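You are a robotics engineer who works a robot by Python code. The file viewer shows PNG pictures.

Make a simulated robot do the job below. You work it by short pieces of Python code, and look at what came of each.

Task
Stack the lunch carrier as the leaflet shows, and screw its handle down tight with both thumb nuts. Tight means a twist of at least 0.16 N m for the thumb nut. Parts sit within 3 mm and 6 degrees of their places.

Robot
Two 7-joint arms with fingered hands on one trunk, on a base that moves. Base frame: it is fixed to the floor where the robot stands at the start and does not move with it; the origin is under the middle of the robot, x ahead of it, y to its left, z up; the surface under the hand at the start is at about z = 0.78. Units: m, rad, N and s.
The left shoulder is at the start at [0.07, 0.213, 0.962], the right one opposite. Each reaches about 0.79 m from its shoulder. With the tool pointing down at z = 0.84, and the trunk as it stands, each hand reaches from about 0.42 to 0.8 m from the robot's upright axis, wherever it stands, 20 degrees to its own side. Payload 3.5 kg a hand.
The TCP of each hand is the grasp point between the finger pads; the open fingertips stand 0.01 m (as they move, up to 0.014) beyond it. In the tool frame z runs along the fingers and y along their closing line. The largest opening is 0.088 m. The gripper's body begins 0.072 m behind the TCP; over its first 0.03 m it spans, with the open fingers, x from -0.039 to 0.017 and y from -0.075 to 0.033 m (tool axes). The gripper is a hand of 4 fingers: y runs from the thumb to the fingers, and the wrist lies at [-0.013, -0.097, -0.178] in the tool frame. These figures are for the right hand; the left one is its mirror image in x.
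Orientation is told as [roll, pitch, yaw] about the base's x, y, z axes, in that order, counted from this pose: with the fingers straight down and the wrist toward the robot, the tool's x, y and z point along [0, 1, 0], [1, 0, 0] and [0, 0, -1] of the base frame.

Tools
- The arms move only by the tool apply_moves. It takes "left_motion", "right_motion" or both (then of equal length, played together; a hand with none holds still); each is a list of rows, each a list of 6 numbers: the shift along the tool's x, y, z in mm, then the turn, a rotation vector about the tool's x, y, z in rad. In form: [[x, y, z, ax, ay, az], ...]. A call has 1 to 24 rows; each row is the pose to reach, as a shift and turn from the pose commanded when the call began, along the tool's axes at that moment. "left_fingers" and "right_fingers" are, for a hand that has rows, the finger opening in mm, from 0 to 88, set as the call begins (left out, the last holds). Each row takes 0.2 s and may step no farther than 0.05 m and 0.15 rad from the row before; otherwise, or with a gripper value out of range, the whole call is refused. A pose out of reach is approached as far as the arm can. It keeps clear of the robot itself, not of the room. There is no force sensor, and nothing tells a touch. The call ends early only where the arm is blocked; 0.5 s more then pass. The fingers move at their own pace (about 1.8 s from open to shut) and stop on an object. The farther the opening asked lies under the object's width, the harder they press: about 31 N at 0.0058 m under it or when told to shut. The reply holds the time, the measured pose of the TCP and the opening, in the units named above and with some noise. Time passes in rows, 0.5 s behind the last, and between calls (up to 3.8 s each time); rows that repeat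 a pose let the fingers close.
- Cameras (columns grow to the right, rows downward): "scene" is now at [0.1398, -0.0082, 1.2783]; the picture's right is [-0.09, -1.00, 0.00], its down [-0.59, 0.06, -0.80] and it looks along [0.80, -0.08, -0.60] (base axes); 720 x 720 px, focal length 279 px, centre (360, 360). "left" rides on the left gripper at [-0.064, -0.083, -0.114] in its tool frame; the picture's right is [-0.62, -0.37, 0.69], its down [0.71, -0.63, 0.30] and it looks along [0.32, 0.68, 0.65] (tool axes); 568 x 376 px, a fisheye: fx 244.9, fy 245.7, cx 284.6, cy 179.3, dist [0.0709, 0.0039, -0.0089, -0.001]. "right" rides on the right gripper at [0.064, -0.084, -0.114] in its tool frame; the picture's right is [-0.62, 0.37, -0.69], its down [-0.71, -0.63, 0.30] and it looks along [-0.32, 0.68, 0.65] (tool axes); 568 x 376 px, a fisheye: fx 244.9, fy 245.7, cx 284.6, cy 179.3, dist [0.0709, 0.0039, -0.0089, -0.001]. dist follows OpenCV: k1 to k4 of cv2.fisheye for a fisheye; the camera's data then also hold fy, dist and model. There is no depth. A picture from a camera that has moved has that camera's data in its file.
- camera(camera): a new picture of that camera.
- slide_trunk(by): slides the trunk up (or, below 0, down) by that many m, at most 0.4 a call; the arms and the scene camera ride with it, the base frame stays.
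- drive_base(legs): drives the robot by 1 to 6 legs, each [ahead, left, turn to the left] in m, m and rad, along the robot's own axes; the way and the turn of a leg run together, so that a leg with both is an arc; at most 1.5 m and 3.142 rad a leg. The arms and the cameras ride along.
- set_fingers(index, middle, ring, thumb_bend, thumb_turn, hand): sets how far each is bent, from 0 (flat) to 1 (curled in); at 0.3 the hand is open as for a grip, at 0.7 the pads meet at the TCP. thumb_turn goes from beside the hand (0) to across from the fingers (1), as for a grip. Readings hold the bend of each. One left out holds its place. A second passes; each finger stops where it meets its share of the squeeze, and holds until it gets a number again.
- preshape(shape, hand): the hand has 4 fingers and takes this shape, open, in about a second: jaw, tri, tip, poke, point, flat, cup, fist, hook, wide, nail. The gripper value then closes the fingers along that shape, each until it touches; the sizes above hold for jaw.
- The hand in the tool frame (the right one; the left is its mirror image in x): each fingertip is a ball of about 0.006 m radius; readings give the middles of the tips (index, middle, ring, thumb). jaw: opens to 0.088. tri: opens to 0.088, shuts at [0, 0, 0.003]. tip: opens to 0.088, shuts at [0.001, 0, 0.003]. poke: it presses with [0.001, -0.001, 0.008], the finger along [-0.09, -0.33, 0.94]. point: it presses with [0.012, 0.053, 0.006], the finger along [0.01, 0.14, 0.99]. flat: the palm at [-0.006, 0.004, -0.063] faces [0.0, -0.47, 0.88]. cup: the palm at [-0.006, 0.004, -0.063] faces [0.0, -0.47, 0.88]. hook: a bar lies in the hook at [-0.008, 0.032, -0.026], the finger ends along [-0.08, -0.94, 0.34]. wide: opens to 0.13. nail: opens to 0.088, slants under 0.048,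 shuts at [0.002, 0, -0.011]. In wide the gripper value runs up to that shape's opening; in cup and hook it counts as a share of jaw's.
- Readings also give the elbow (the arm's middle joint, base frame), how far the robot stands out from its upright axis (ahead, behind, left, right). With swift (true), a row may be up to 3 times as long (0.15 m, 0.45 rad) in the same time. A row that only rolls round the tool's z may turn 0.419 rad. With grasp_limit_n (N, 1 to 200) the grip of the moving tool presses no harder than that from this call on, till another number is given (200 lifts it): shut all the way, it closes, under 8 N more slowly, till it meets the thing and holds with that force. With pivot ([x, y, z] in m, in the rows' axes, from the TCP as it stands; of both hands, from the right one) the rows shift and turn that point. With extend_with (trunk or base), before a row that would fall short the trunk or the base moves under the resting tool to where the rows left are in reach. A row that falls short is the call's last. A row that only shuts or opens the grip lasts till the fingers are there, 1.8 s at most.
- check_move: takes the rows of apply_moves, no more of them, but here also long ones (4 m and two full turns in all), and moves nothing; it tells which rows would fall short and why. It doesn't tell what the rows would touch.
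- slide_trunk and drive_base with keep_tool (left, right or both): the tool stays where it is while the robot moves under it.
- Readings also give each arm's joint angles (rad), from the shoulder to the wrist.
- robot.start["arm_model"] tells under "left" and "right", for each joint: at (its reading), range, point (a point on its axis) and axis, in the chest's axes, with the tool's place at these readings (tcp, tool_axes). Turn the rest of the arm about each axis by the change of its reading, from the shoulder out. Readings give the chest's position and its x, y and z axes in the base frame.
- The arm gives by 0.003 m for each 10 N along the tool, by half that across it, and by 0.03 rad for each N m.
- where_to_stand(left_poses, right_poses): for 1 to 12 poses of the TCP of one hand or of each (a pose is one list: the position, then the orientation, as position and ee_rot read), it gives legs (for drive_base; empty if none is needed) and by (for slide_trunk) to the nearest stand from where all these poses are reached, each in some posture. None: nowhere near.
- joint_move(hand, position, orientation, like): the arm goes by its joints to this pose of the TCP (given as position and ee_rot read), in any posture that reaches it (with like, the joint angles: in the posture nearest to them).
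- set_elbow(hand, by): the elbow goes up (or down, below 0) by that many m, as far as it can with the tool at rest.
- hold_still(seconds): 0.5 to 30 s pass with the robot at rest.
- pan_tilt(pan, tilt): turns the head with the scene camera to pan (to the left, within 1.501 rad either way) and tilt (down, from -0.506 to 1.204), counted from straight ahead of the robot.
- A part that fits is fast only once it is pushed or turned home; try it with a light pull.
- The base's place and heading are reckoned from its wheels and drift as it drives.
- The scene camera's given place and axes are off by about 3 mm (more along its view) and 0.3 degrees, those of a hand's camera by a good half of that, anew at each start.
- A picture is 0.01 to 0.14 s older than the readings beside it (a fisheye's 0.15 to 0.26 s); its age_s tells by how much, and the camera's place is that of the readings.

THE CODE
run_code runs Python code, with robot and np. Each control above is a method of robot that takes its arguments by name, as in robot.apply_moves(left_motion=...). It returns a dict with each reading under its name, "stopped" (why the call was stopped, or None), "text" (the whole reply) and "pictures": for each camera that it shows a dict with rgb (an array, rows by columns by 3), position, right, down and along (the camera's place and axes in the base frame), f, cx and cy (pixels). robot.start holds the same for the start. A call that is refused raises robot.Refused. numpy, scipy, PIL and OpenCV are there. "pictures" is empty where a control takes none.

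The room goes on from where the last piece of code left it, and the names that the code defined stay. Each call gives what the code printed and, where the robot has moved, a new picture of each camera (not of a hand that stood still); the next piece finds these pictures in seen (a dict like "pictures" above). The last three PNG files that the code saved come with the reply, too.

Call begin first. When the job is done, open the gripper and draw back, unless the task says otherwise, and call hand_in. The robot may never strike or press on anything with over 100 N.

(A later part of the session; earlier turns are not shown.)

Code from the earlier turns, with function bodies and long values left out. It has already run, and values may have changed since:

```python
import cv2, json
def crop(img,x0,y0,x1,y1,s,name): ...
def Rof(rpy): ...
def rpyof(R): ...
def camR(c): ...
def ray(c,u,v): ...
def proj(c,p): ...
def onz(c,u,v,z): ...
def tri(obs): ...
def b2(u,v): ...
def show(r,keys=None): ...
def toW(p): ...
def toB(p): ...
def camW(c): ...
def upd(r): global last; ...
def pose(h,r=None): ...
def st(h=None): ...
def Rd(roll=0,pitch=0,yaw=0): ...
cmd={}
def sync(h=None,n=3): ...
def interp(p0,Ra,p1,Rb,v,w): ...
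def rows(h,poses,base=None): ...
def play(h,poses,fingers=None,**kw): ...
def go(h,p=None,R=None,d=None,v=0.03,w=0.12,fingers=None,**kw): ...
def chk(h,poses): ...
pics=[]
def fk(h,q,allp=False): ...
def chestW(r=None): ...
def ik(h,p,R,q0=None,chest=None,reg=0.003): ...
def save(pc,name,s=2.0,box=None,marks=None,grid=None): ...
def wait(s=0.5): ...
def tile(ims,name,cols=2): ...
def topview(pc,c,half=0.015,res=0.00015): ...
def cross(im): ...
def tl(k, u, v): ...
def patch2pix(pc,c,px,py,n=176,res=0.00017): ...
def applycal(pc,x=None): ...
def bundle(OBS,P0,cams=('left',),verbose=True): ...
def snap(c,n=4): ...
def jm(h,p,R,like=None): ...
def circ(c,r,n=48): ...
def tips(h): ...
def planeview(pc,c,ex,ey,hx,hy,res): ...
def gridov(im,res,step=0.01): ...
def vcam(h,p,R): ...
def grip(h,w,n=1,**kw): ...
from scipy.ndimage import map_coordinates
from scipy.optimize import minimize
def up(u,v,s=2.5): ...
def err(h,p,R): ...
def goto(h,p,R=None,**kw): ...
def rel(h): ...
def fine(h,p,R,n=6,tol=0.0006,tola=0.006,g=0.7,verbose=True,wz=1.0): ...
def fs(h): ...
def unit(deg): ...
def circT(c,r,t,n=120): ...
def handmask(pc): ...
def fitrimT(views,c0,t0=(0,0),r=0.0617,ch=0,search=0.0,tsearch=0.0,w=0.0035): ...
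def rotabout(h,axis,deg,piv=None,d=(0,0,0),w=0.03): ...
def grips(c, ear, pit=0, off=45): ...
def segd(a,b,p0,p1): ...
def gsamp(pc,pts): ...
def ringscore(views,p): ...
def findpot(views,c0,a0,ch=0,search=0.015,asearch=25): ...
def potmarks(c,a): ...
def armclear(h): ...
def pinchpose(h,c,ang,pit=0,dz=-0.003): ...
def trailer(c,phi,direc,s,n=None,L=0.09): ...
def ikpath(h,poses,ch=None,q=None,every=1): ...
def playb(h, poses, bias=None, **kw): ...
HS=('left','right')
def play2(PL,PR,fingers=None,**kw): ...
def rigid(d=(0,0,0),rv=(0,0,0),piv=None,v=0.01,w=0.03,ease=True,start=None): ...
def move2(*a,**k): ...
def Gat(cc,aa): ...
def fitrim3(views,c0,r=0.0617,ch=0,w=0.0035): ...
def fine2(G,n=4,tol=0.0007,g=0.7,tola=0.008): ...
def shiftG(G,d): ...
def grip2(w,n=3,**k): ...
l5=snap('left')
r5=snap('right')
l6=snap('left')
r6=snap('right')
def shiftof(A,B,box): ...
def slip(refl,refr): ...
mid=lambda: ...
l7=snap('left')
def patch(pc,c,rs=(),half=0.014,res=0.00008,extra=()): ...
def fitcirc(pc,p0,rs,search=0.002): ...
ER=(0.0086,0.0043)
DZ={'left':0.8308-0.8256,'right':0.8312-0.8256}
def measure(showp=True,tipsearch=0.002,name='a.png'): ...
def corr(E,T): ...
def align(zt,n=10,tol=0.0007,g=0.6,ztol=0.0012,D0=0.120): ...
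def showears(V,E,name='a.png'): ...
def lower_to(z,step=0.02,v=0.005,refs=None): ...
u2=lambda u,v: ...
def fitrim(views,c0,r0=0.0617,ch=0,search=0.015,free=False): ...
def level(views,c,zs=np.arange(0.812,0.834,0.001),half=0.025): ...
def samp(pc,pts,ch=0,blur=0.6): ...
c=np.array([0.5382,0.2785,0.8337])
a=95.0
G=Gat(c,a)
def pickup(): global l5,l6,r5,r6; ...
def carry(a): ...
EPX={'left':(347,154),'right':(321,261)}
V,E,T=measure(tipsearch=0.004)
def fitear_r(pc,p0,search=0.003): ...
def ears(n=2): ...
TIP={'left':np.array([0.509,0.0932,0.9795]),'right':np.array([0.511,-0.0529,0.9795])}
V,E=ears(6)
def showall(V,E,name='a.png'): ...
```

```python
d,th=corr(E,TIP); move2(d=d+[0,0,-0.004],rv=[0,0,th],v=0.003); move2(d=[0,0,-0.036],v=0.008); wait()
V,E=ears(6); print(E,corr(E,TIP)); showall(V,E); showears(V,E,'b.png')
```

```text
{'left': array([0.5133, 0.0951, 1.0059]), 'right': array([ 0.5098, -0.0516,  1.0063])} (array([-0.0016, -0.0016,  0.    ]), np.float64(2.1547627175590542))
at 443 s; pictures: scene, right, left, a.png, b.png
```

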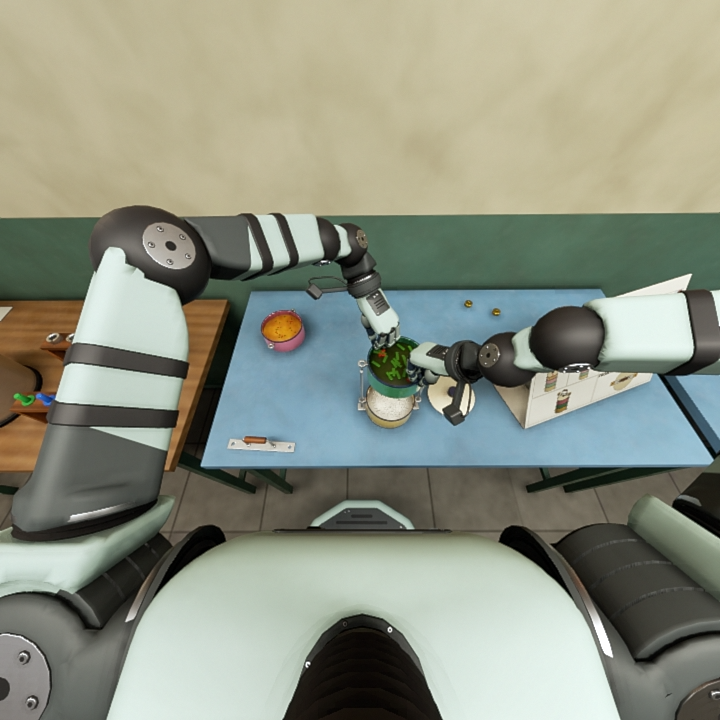

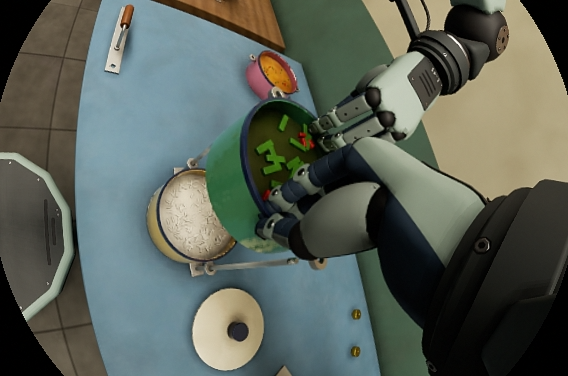

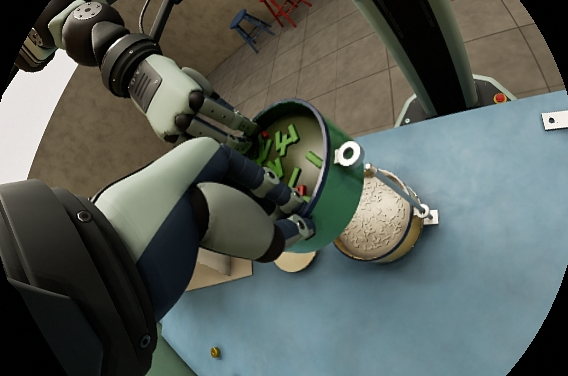

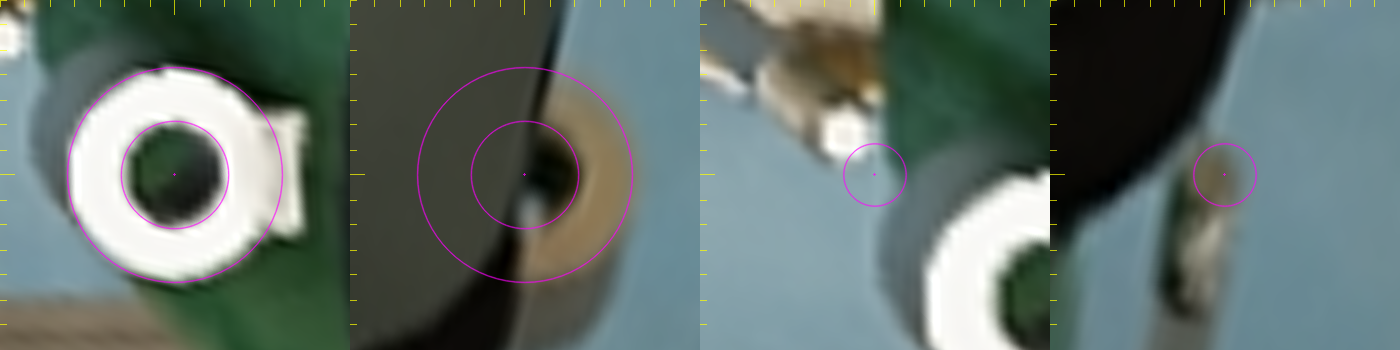

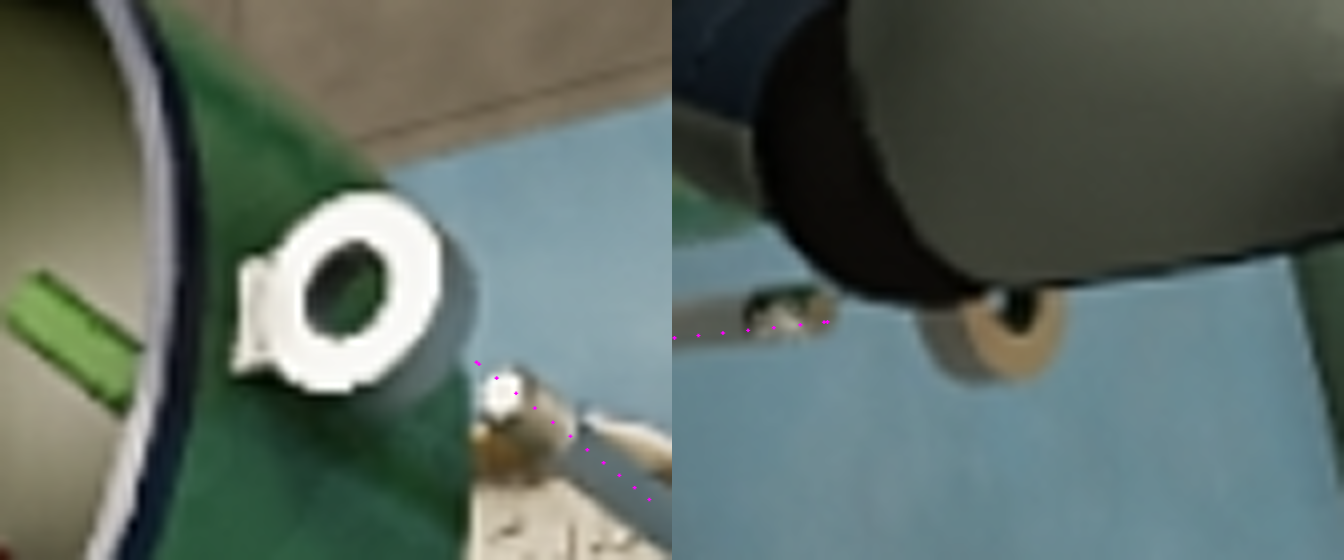

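```python
L=[p for p in pics if p['name']=='left']; A=L[-2]; B=L[-1]; print(A['position'],B['position'],l7['position'])
ims=[]
for v in (l7,A,B):
    ims+=[gridov(topview(v,[0.512,0.096,0.784],0.03,0.00018),0.00018),gridov(topview(v,[0.512,0.096,0.8285],0.03,0.00018),0.00018),gridov(topview(v,[0.512,0.096,0.9795],0.015,0.00009),0.00009,0.005),gridov(topview(v,[0.40,0.27,0.784],0.03,0.00018),0.00018)]
tile(ims,'a.png',4)
```

```text
[0.5784 0.1665 1.1682] [0.5792 0.1692 1.1257] [0.5746 0.1681 1.1701]
at 443 s; pictures: a.png
```

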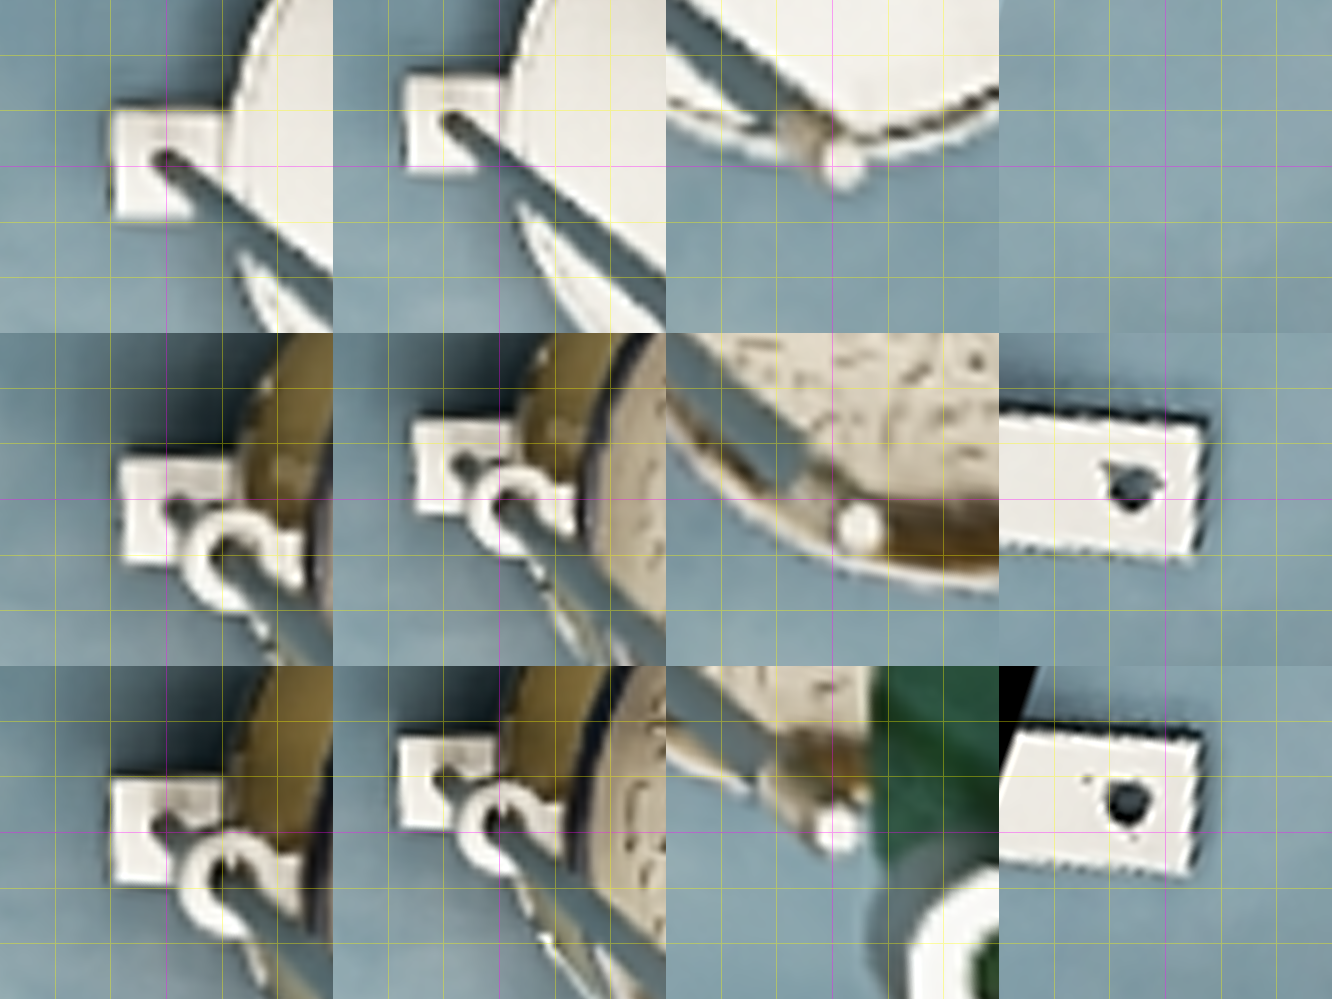

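```python
def tvshift(A,B,c,half=0.011,m=0.005,res=0.0002):
    t=cv2.cvtColor(topview(A,c,half,res),cv2.COLOR_RGB2GRAY).astype(np.float32); s=cv2.cvtColor(topview(B,c,half+m,res),cv2.COLOR_RGB2GRAY).astype(np.float32)
    r=cv2.matchTemplate(s,t,cv2.TM_CCOEFF_NORMED); _,mx,_,loc=cv2.minMaxLoc(r); k=(r.shape[0]-1)/2
    return np.array([-(loc[1]-k)*res,-(loc[0]-k)*res,0]),mx
TIP={'left':np.array([0.512,0.0957,0.9795]),'right':np.array([0.5112,-0.052,0.9795])}
REF=dict(V); ZREF=0.8285
def tipsnow(V):
    T={}
    for h in HS:
        d,mx=tvshift(REF[h],V[h],np.r_[TIP[h][:2],ZREF]); T[h]=TIP[h]+(d if mx>0.7 else 0); T[h+'q']=(d[:2]*1000).round(1),round(mx,2)
    return T
def align(zt,n=6,tol=0.0008,g=0.7,ztol=0.002,D0=0.1205):
    for i in range(n):
        V,E=ears(3); T=tipsnow(V); d,th=corr(E,T)
        lat={h:d+np.array([np.radians(th)*(-0.0725 if h=='left' else 0.0725),0,0]) for h in HS}
        dz={h:zt-E[h][2] for h in HS}; sep=pose('left')[0]-pose('right')[0]; D=np.linalg.norm(sep)
        print(i,'L',(lat['left'][:2]*1000).round(1),'R',(lat['right'][:2]*1000).round(1),'dz',[float(round(dz[h]*1000,1)) for h in HS],'D',round(D,4),T['leftq'],T['rightq'])
        if max(np.linalg.norm(lat[h]) for h in HS)<tol and max(abs(dz[h]) for h in HS)<ztol: break
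        if i==n-1: break
        PL,PR=rigid(d=g*d,rv=[0,0,g*th]); gz=0.9 if abs(dz['left'])>0.004 else 0.5
        k=int(max(2,np.ceil(abs(dz['left'])/0.004)))
        play2(*[[(cmd[h][0]+(PP[-1][0]-cmd[h][0]+[0,0,gz*dz[h]])*(j+1)/k,PP[-1][1]) for j in range(k)] for h,PP in zip(HS,(PL,PR))])
    return V,E,T
def showears(V,E,name='a.png',T=None):
    ims=[]; T=T or TIP
    for h in HS:
        line=np.array([np.r_[T[h][:2],z] for z in np.arange(0.94,0.98,0.004)]+[T[h]])
        u,v=EPX[h]; ims+=[save(V[h],None,8,box=(u-42,v-35,u+42,v+35),marks=[line,E[h]])]
    tile(ims,name,2)
V,E,T=align(0.9875); showears(V,E,T=T)
```

```text
0 L [-1.3  0.1] R [1.4 0.1] dz [-18.4, -18.8] D 0.1207 (array([-0., -0.]), 1.0) (array([-0., -0.]), 1.0)
1 L [0.5 0.4] R [-0.3  0.4] dz [-1.7, -2.3] D 0.1202 (array([-0.4, -0.6]), 0.97) (array([-1. ,  0.8]), 0.89)
2 L [0.4 0.4] R [-1.   0.4] dz [-0.6, 0.0] D 0.1202 (array([-0.4, -0.8]), 0.96) (array([-0.4,  1.2]), 0.89)
3 L [ 0.3 -0.5] R [ 0.4 -0.5] dz [-0.7, -0.5] D 0.1186 (array([-1.2, -1.2]), 0.96) (array([-0.2,  0.2]), 0.9)
at 446 s; pictures: scene, right, left, a.png
```

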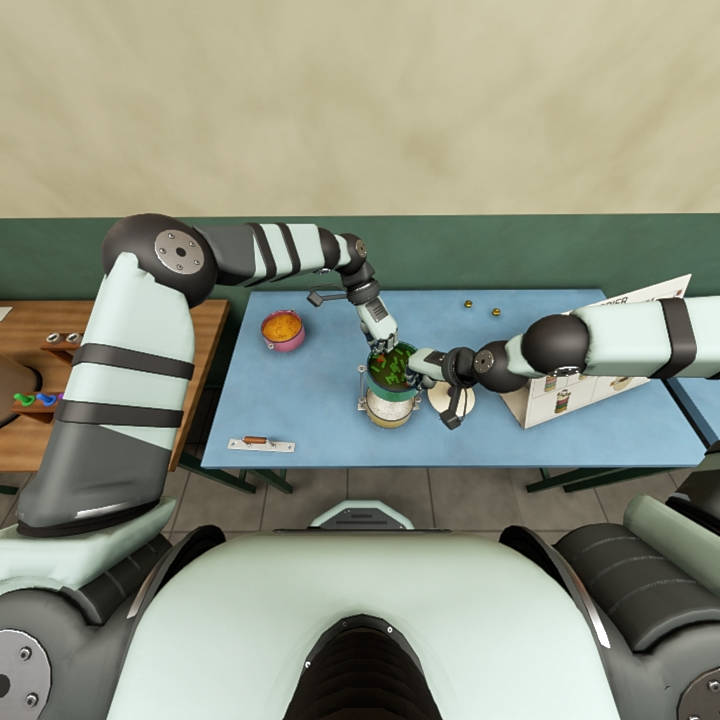

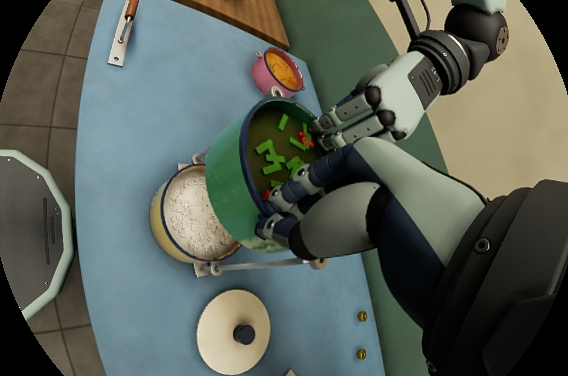

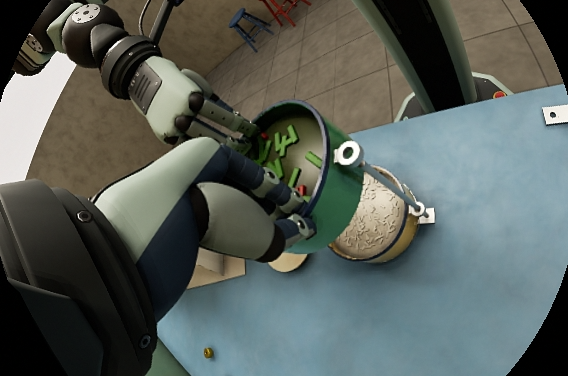

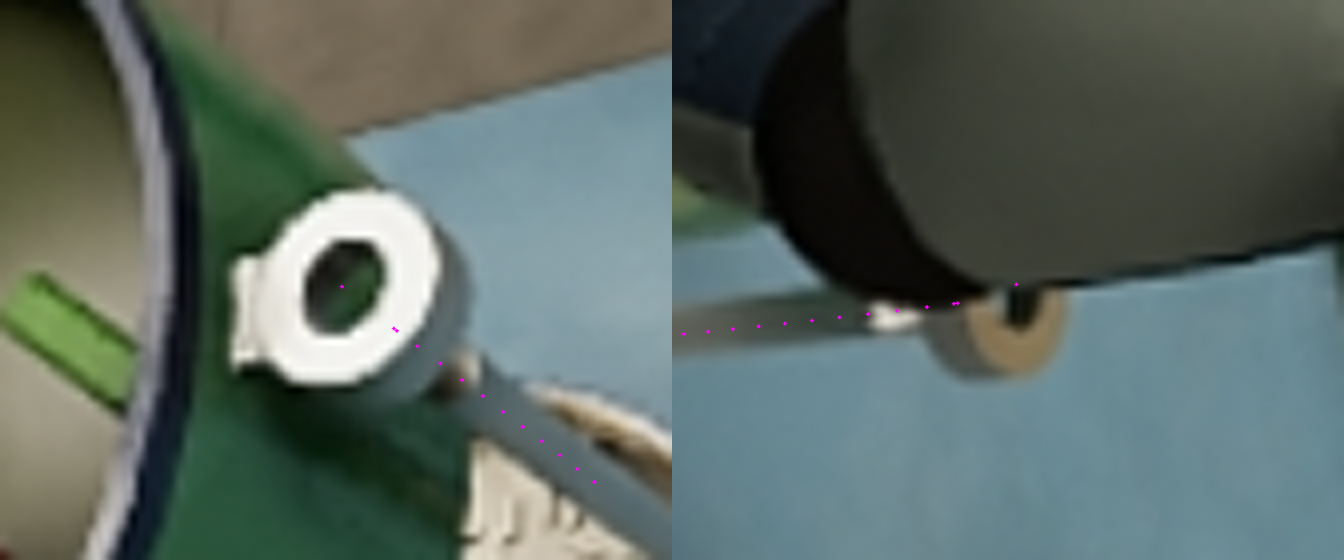

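```python
move2(d=[0.0002,-0.0006,-0.007],v=0.002); wait(); V,E=ears(3); T=tipsnow(V); print(E,T); showears(V,E,'a.png',T); slip(l6,r6)
```

```text
{'left': array([0.5111, 0.0939, 0.9798]), 'right': array([ 0.5124, -0.0521,  0.9815])} {'left': array([0.5108, 0.0945, 0.9795]), 'leftq': (array([-1.2, -1.2]), 0.95), 'right': array([ 0.5122, -0.0526,  0.9795]), 'rightq': (array([ 1. , -0.6]), 0.94)}
slip L ([0.75, -0.25], 0.9) R ([-0.5, 0.0], 0.96) dist 0.1204 dz -0.002 clear 0.173 0.166 t 447.6
at 448 s; pictures: scene, right, left, a.png
```

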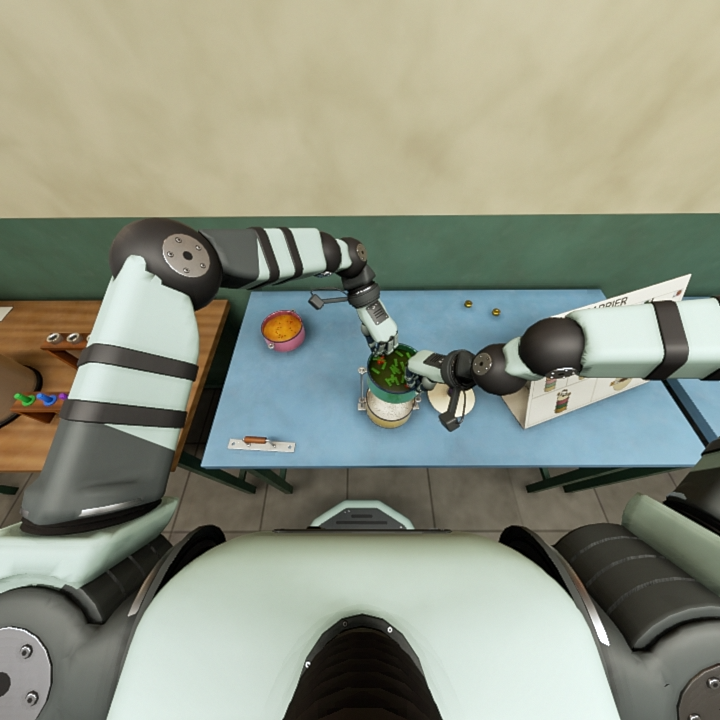

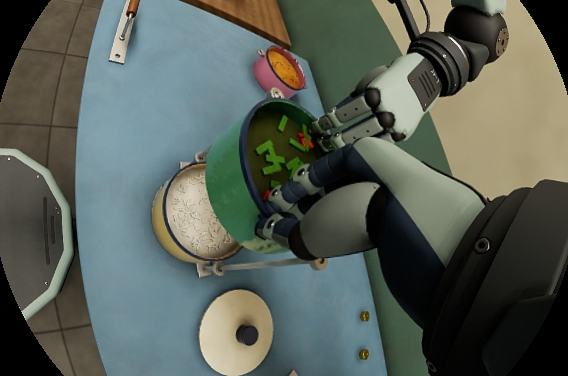

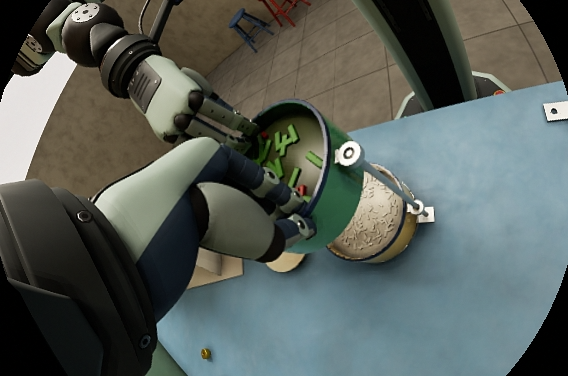

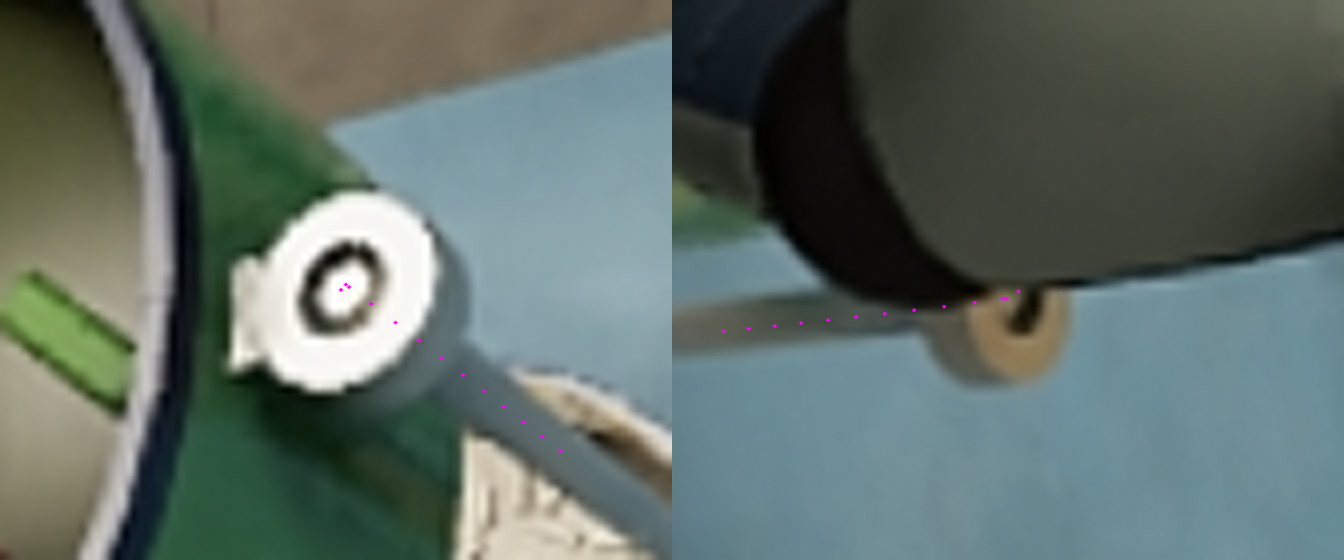

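```python
move2(d=[0,0,-0.008],v=0.003); wait(); V,E=ears(2); showears(V,E,'b.png')
refs=(snap('left'),snap('right'))
def lower_by(dz,step=0.02):
    n=int(np.ceil(dz/step))
    for k in range(n):
        move2(d=[0,0,-dz/n],v=0.005); print([pose(h)[0].round(4).tolist() for h in HS],end=' '); l,r=slip(*refs)
        s=shiftof(refs[0],l,(312,135,335,175))[0]; s2=shiftof(refs[1],r,(236,125,275,185))[0]
        if max(np.abs(np.r_[s,s2]))>3.5: print('SLIP, stop'); return False
    return True
lower_by(mid()[2]-0.896)
l=snap('left'); r=snap('right')
tile([save(l,None,3.2,box=(220,70,440,290)),save(r,None,3.2,box=(150,70,370,300))],'a.png')
```

```text
[[0.5542, 0.0631, 0.961], [0.4639, -0.0172, 0.962]] slip L ([-0.25, -0.25], 0.8) R ([-0.25, 0.0], 0.99) dist 0.1209 dz -0.001 clear 0.152 0.146 t 450.7
SLIP, stop
at 451 s; pictures: scene, right, left, b.png, a.png
```

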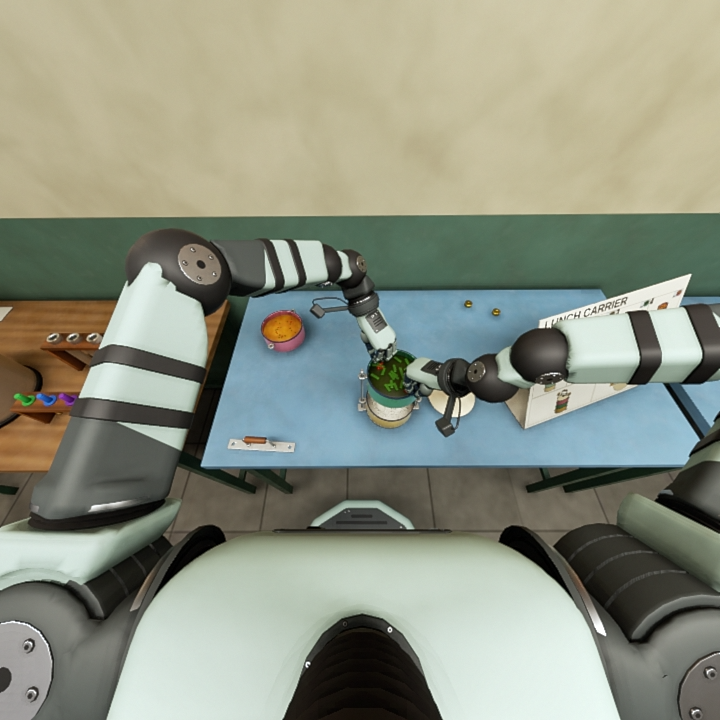

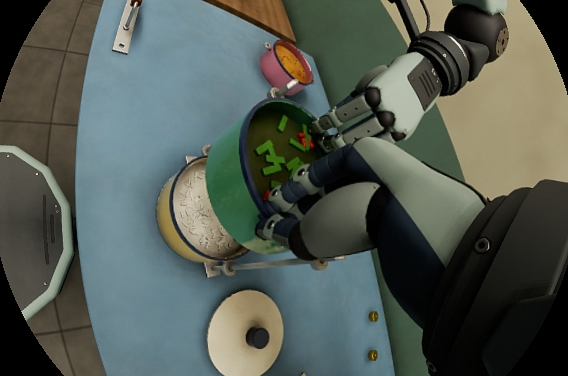

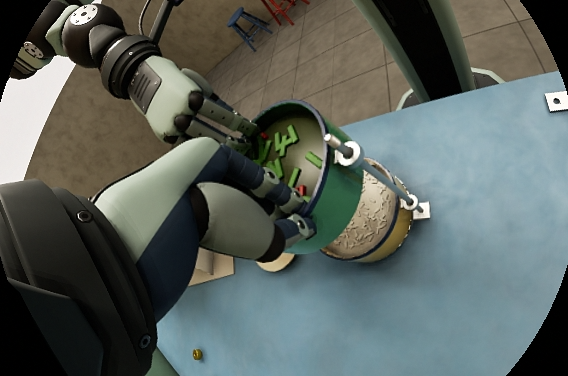

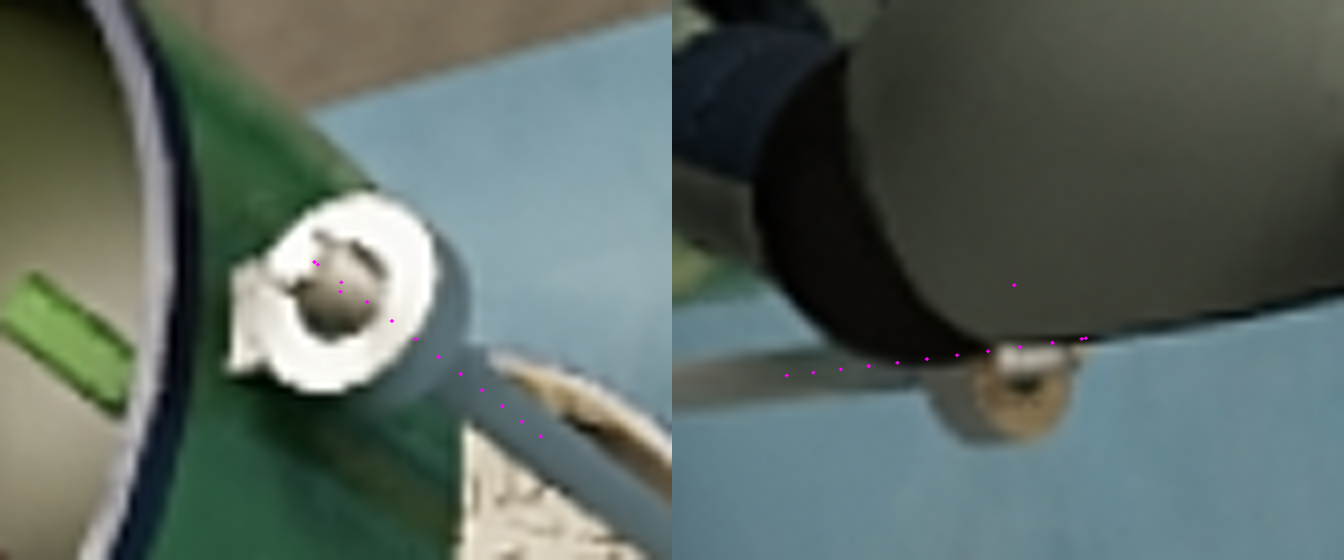

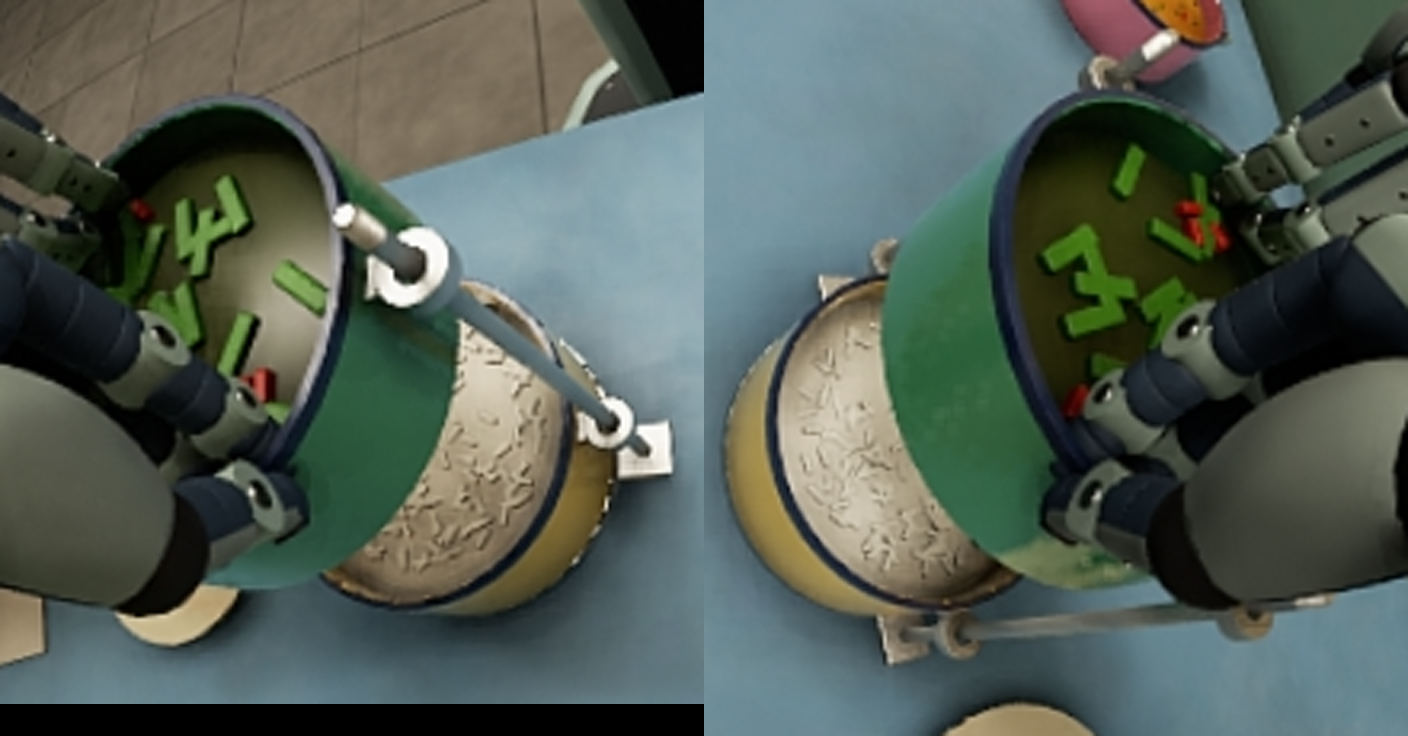

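```python
def lower_by(dz,step=0.02):
    n=int(np.ceil(dz/step))
    for k in range(n):
        move2(d=[0,0,-dz/n],v=0.005); print([pose(h)[0].round(4).tolist() for h in HS],end=' '); l,r=slip(*refs)
        s=shiftof(refs[0],l,(296,168,335,198))[0]; s2=shiftof(refs[1],r,(236,125,275,185))[0]
        if max(np.abs(np.r_[s,s2]))>3.5: print('SLIP, stop',s,s2); return False
    return True
lower_by(mid()[2]-0.896)
l=snap('left'); r=snap('right')
tile([save(l,None,3.2,box=(220,70,440,290)),save(r,None,3.2,box=(150,70,370,300))],'a.png')
```

```text
[[0.5552, 0.0623, 0.9455], [0.4663, -0.018, 0.9459]] slip L ([0.0, -0.25], 0.9) R ([0.0, 0.0], 0.99) dist 0.1198 dz -0.0004 clear 0.142 0.132 t 452.2
[[0.5541, 0.0613, 0.9287], [0.4652, -0.0189, 0.9283]] slip L ([0.0, -0.25], 0.91) R ([0.0, 0.0], 0.99) dist 0.1197 dz 0.0004 clear 0.13 0.12 t 453.7
[[0.5524, 0.0622, 0.9121], [0.4647, -0.0171, 0.913]] slip L ([-0.25, 0.25], 0.9) R ([-0.25, 0.25], 0.98) dist 0.1183 dz -0.0009 clear 0.12 0.11 t 455.2
[[0.5545, 0.0638, 0.8971], [0.4657, -0.0174, 0.8962]] slip L ([-0.25, 0.5], 0.89) R ([0.25, 0.5], 0.98) dist 0.1203 dz 0.0009 clear 0.112 0.101 t 456.9
at 457 s; pictures: scene, right, left, a.png
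```

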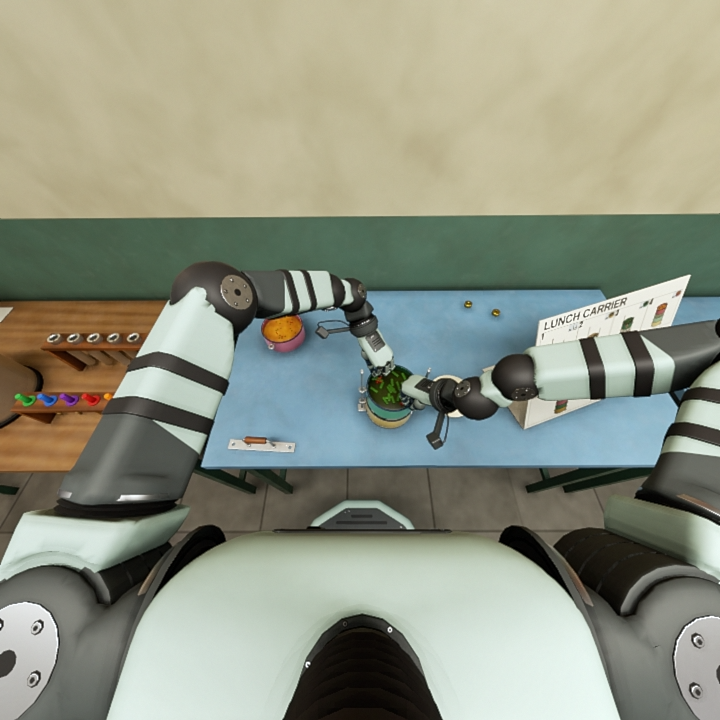

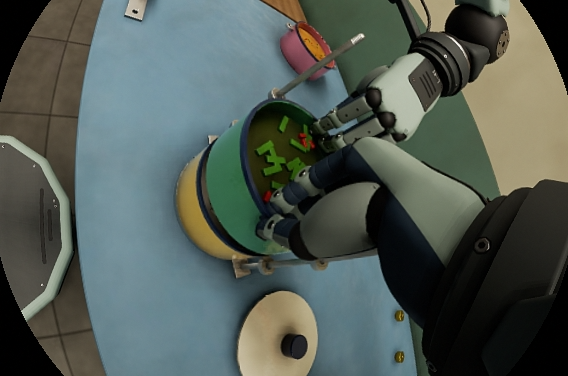

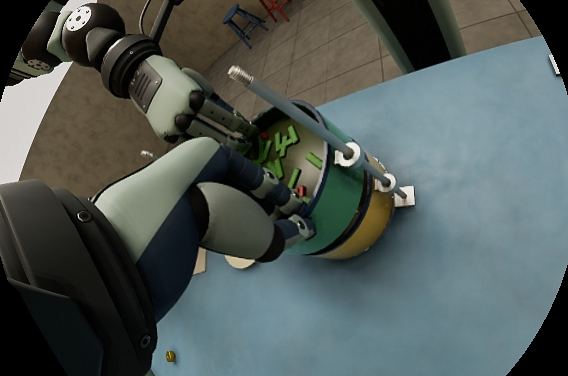

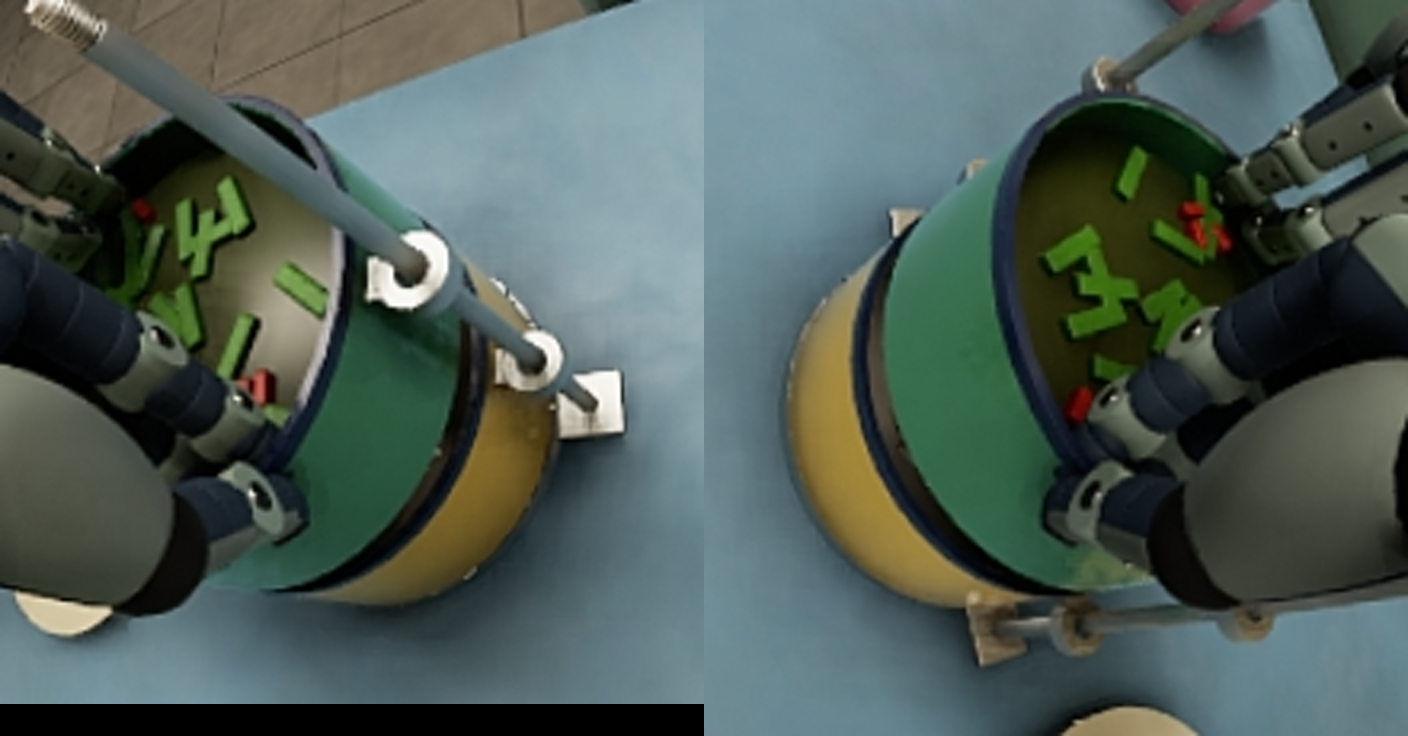

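```python
def seat(n=7,step=0.0025,thr=0.0022):
    b0=np.mean([rel(h)[0][2] for h in HS])/1000
    for k in range(n):
        move2(d=[0,0,-step]); wait()
        b=np.mean([rel(h)[0][2] for h in HS])/1000
        l=snap('left',2); ry=tvshift(refs2,l,np.r_[TIP['left'][:2]+[0,0.012],0.784],half=0.012)
        print([float(round(pose(h)[0][2],4)) for h in HS],'push mm',round((b-b0)*1000,1),'tabpx',shiftof(refs2,l,tabbox),end=' '); slip(*refs)
        if b-b0>thr: break
refs2=l; tabbox=(402,186,420,212)
seat()
l=snap('left'); r=snap('right')
tile([save(l,None,3.2,box=(220,70,440,290)),save(r,None,3.2,box=(150,70,370,300))],'a.png')
```

```text
[0.8935, 0.8949] push mm 0.1 tabpx ([-1.0, -1.0], 0.99) slip L ([-0.25, 0.5], 0.89) R ([0.25, 0.5], 0.98) dist 0.1198 dz -0.0014 clear 0.111 0.1 t 458.0
[0.8926, 0.8922] push mm 0.7 tabpx ([-1.75, -1.5], 0.97) slip L ([-0.25, 0.5], 0.89) R ([0.5, 0.25], 0.98) dist 0.1198 dz 0.0004 clear 0.11 0.099 t 458.9
[0.8895, 0.889] push mm 0.1 tabpx ([-2.25, -2.0], 0.98) slip L ([-0.25, 0.25], 0.89) R ([0.5, 0.0], 0.98) dist 0.1167 dz 0.0005 clear 0.108 0.097 t 460.0
[0.8864, 0.8858] push mm -0.5 tabpx ([-2.75, -2.25], 0.98) slip L ([-0.25, 0.25], 0.89) R ([0.75, 0.0], 0.98) dist 0.1216 dz 0.0006 clear 0.108 0.096 t 461.0
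[0.8855, 0.8842] push mm 0.7 tabpx ([-3.75, -3.0], 0.98) slip L ([0.0, 0.5], 0.89) R ([0.25, 0.0], 0.98) dist 0.1184 dz 0.0013 clear 0.107 0.096 t 462.0
[0.8855, 0.8839] push mm 3.0 tabpx ([-3.5, -3.5], 0.97) slip L ([0.0, 0.25], 0.89) R ([0.5, 0.0], 0.98) dist 0.1181 dz 0.0016 clear 0.107 0.096 t 463.2
at 463 s; pictures: scene, right, left, a.png
```

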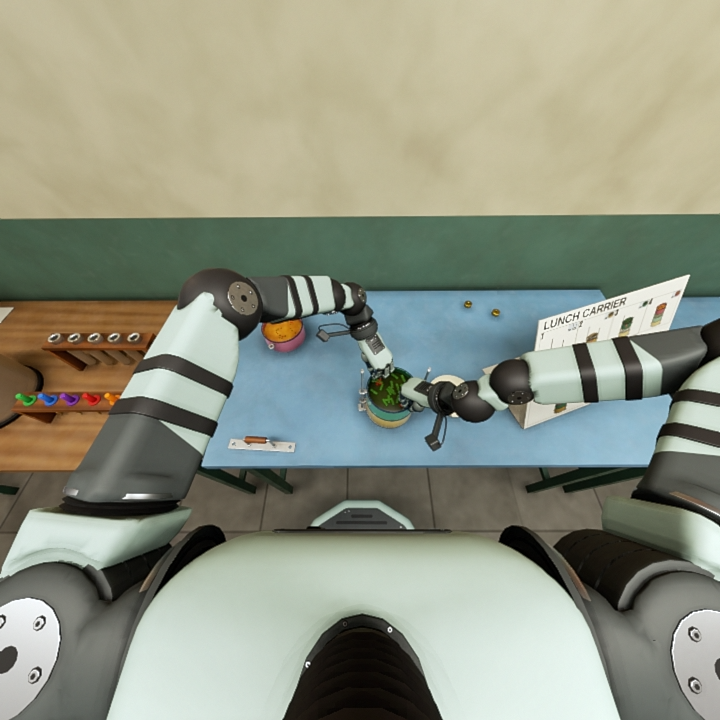

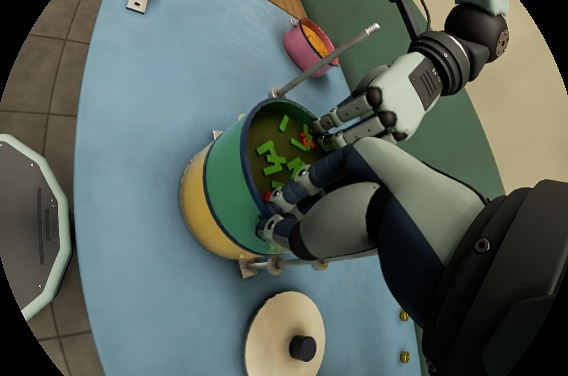

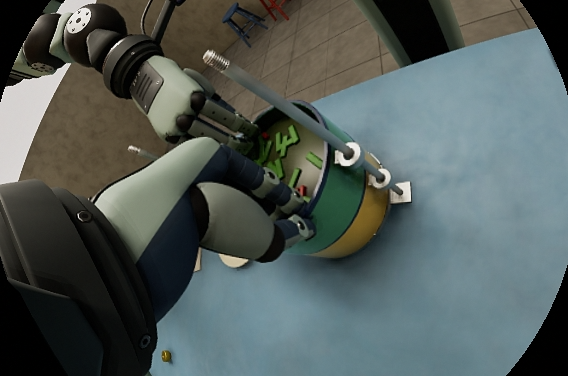

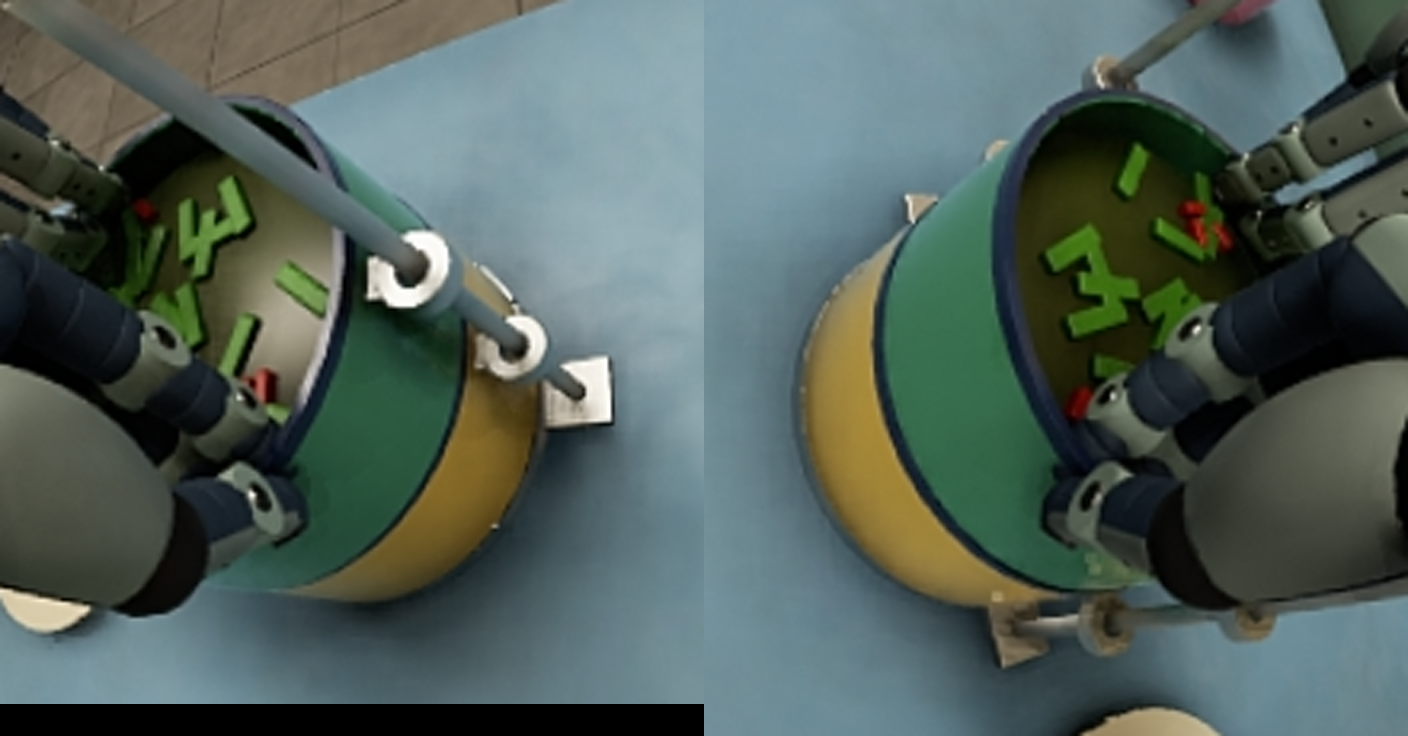

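```python
move2(d=[0,0,0.0015]); grip2(18); wait(); fs('left'); fs('right')
move2(d=[0,0,0.03],v=0.006); move2(d=[0,0,0.115],v=0.02); wait()
l=snap('left'); r=snap('right')
tile([save(l,None,2.3,box=(200,60,500,360),marks=list(TIP.values())),save(r,None,2.3,box=(80,60,380,360),marks=list(TIP.values()))],'a.png')
go('right',[0.47,-0.15,1.09],Rd(0,0,30))
go('left',[0.60,0.22,1.04],Rd(0,0,-80),fingers=22); go('left',[0.68,0.34,0.95],Rd(0,0,10)); wait(); l1=snap('left')
c,a=findpot([l1],[0.7546,0.336],161,ch=3,search=0.008,asearch=10); print(c,a)
PH=235
T1=trailer(c,PH,197,0.10,n=17,L=0.08); T2=trailer(T1[-1][0],T1[-1][1],165,0.15,n=25,L=0.08); T=T1+T2; print(T[-1],a+T[-1][1]-PH)
PP=[pinchpose('left',c,PH)]+[pinchpose('left',cc,ph) for cc,ph in T]
print(chk('left',[(PP[0][0]+[0,0,0.04],PP[0][1])]+PP[::7])[:300])
save(l1,'b.png',2,marks=potmarks(c,a))
```

```text
w 0.019 [0.64, 0.61, 0.61, 0.61, 1.0] [[-4.9, 12.9, 3.4], [9.8, 15.3, 3.2], [23.3, 16.2, 1.1], [0.1, -16.3, 1.3]] z [0.554  0.0636 0.8839] (array([-1.3, -3. ,  1.7]), array([-0.23,  0.18,  0.09]))
w 0.0187 [0.59, 0.61, 0.62, 0.61, 1.0] [[5.3, 17.5, 4.3], [-10.0, 14.8, 4.2], [-22.7, 14.4, 0.2], [-0.1, -16.5, 1.9]] z [ 0.4648 -0.017   0.886 ] (array([1.2, 1.1, 3. ]), array([ 0.44, -0.33,  0.29]))
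[0.7506 0.3349 0.8345] 161.25
(array([0.5354, 0.2854, 0.8345]), np.float64(171.42260583189966)) 97.67260583189966
every row is in reach
left fingertips at the last pose, as now bent (base frame): [[0.802, 0.255, 0.827], [0.81, 0.266, 0.828], [0.818, 0.277, 0.83], [0.776, 0.279, 0.829]]
at 479 s; pictures: scene, right, left, a.png, b.png
```

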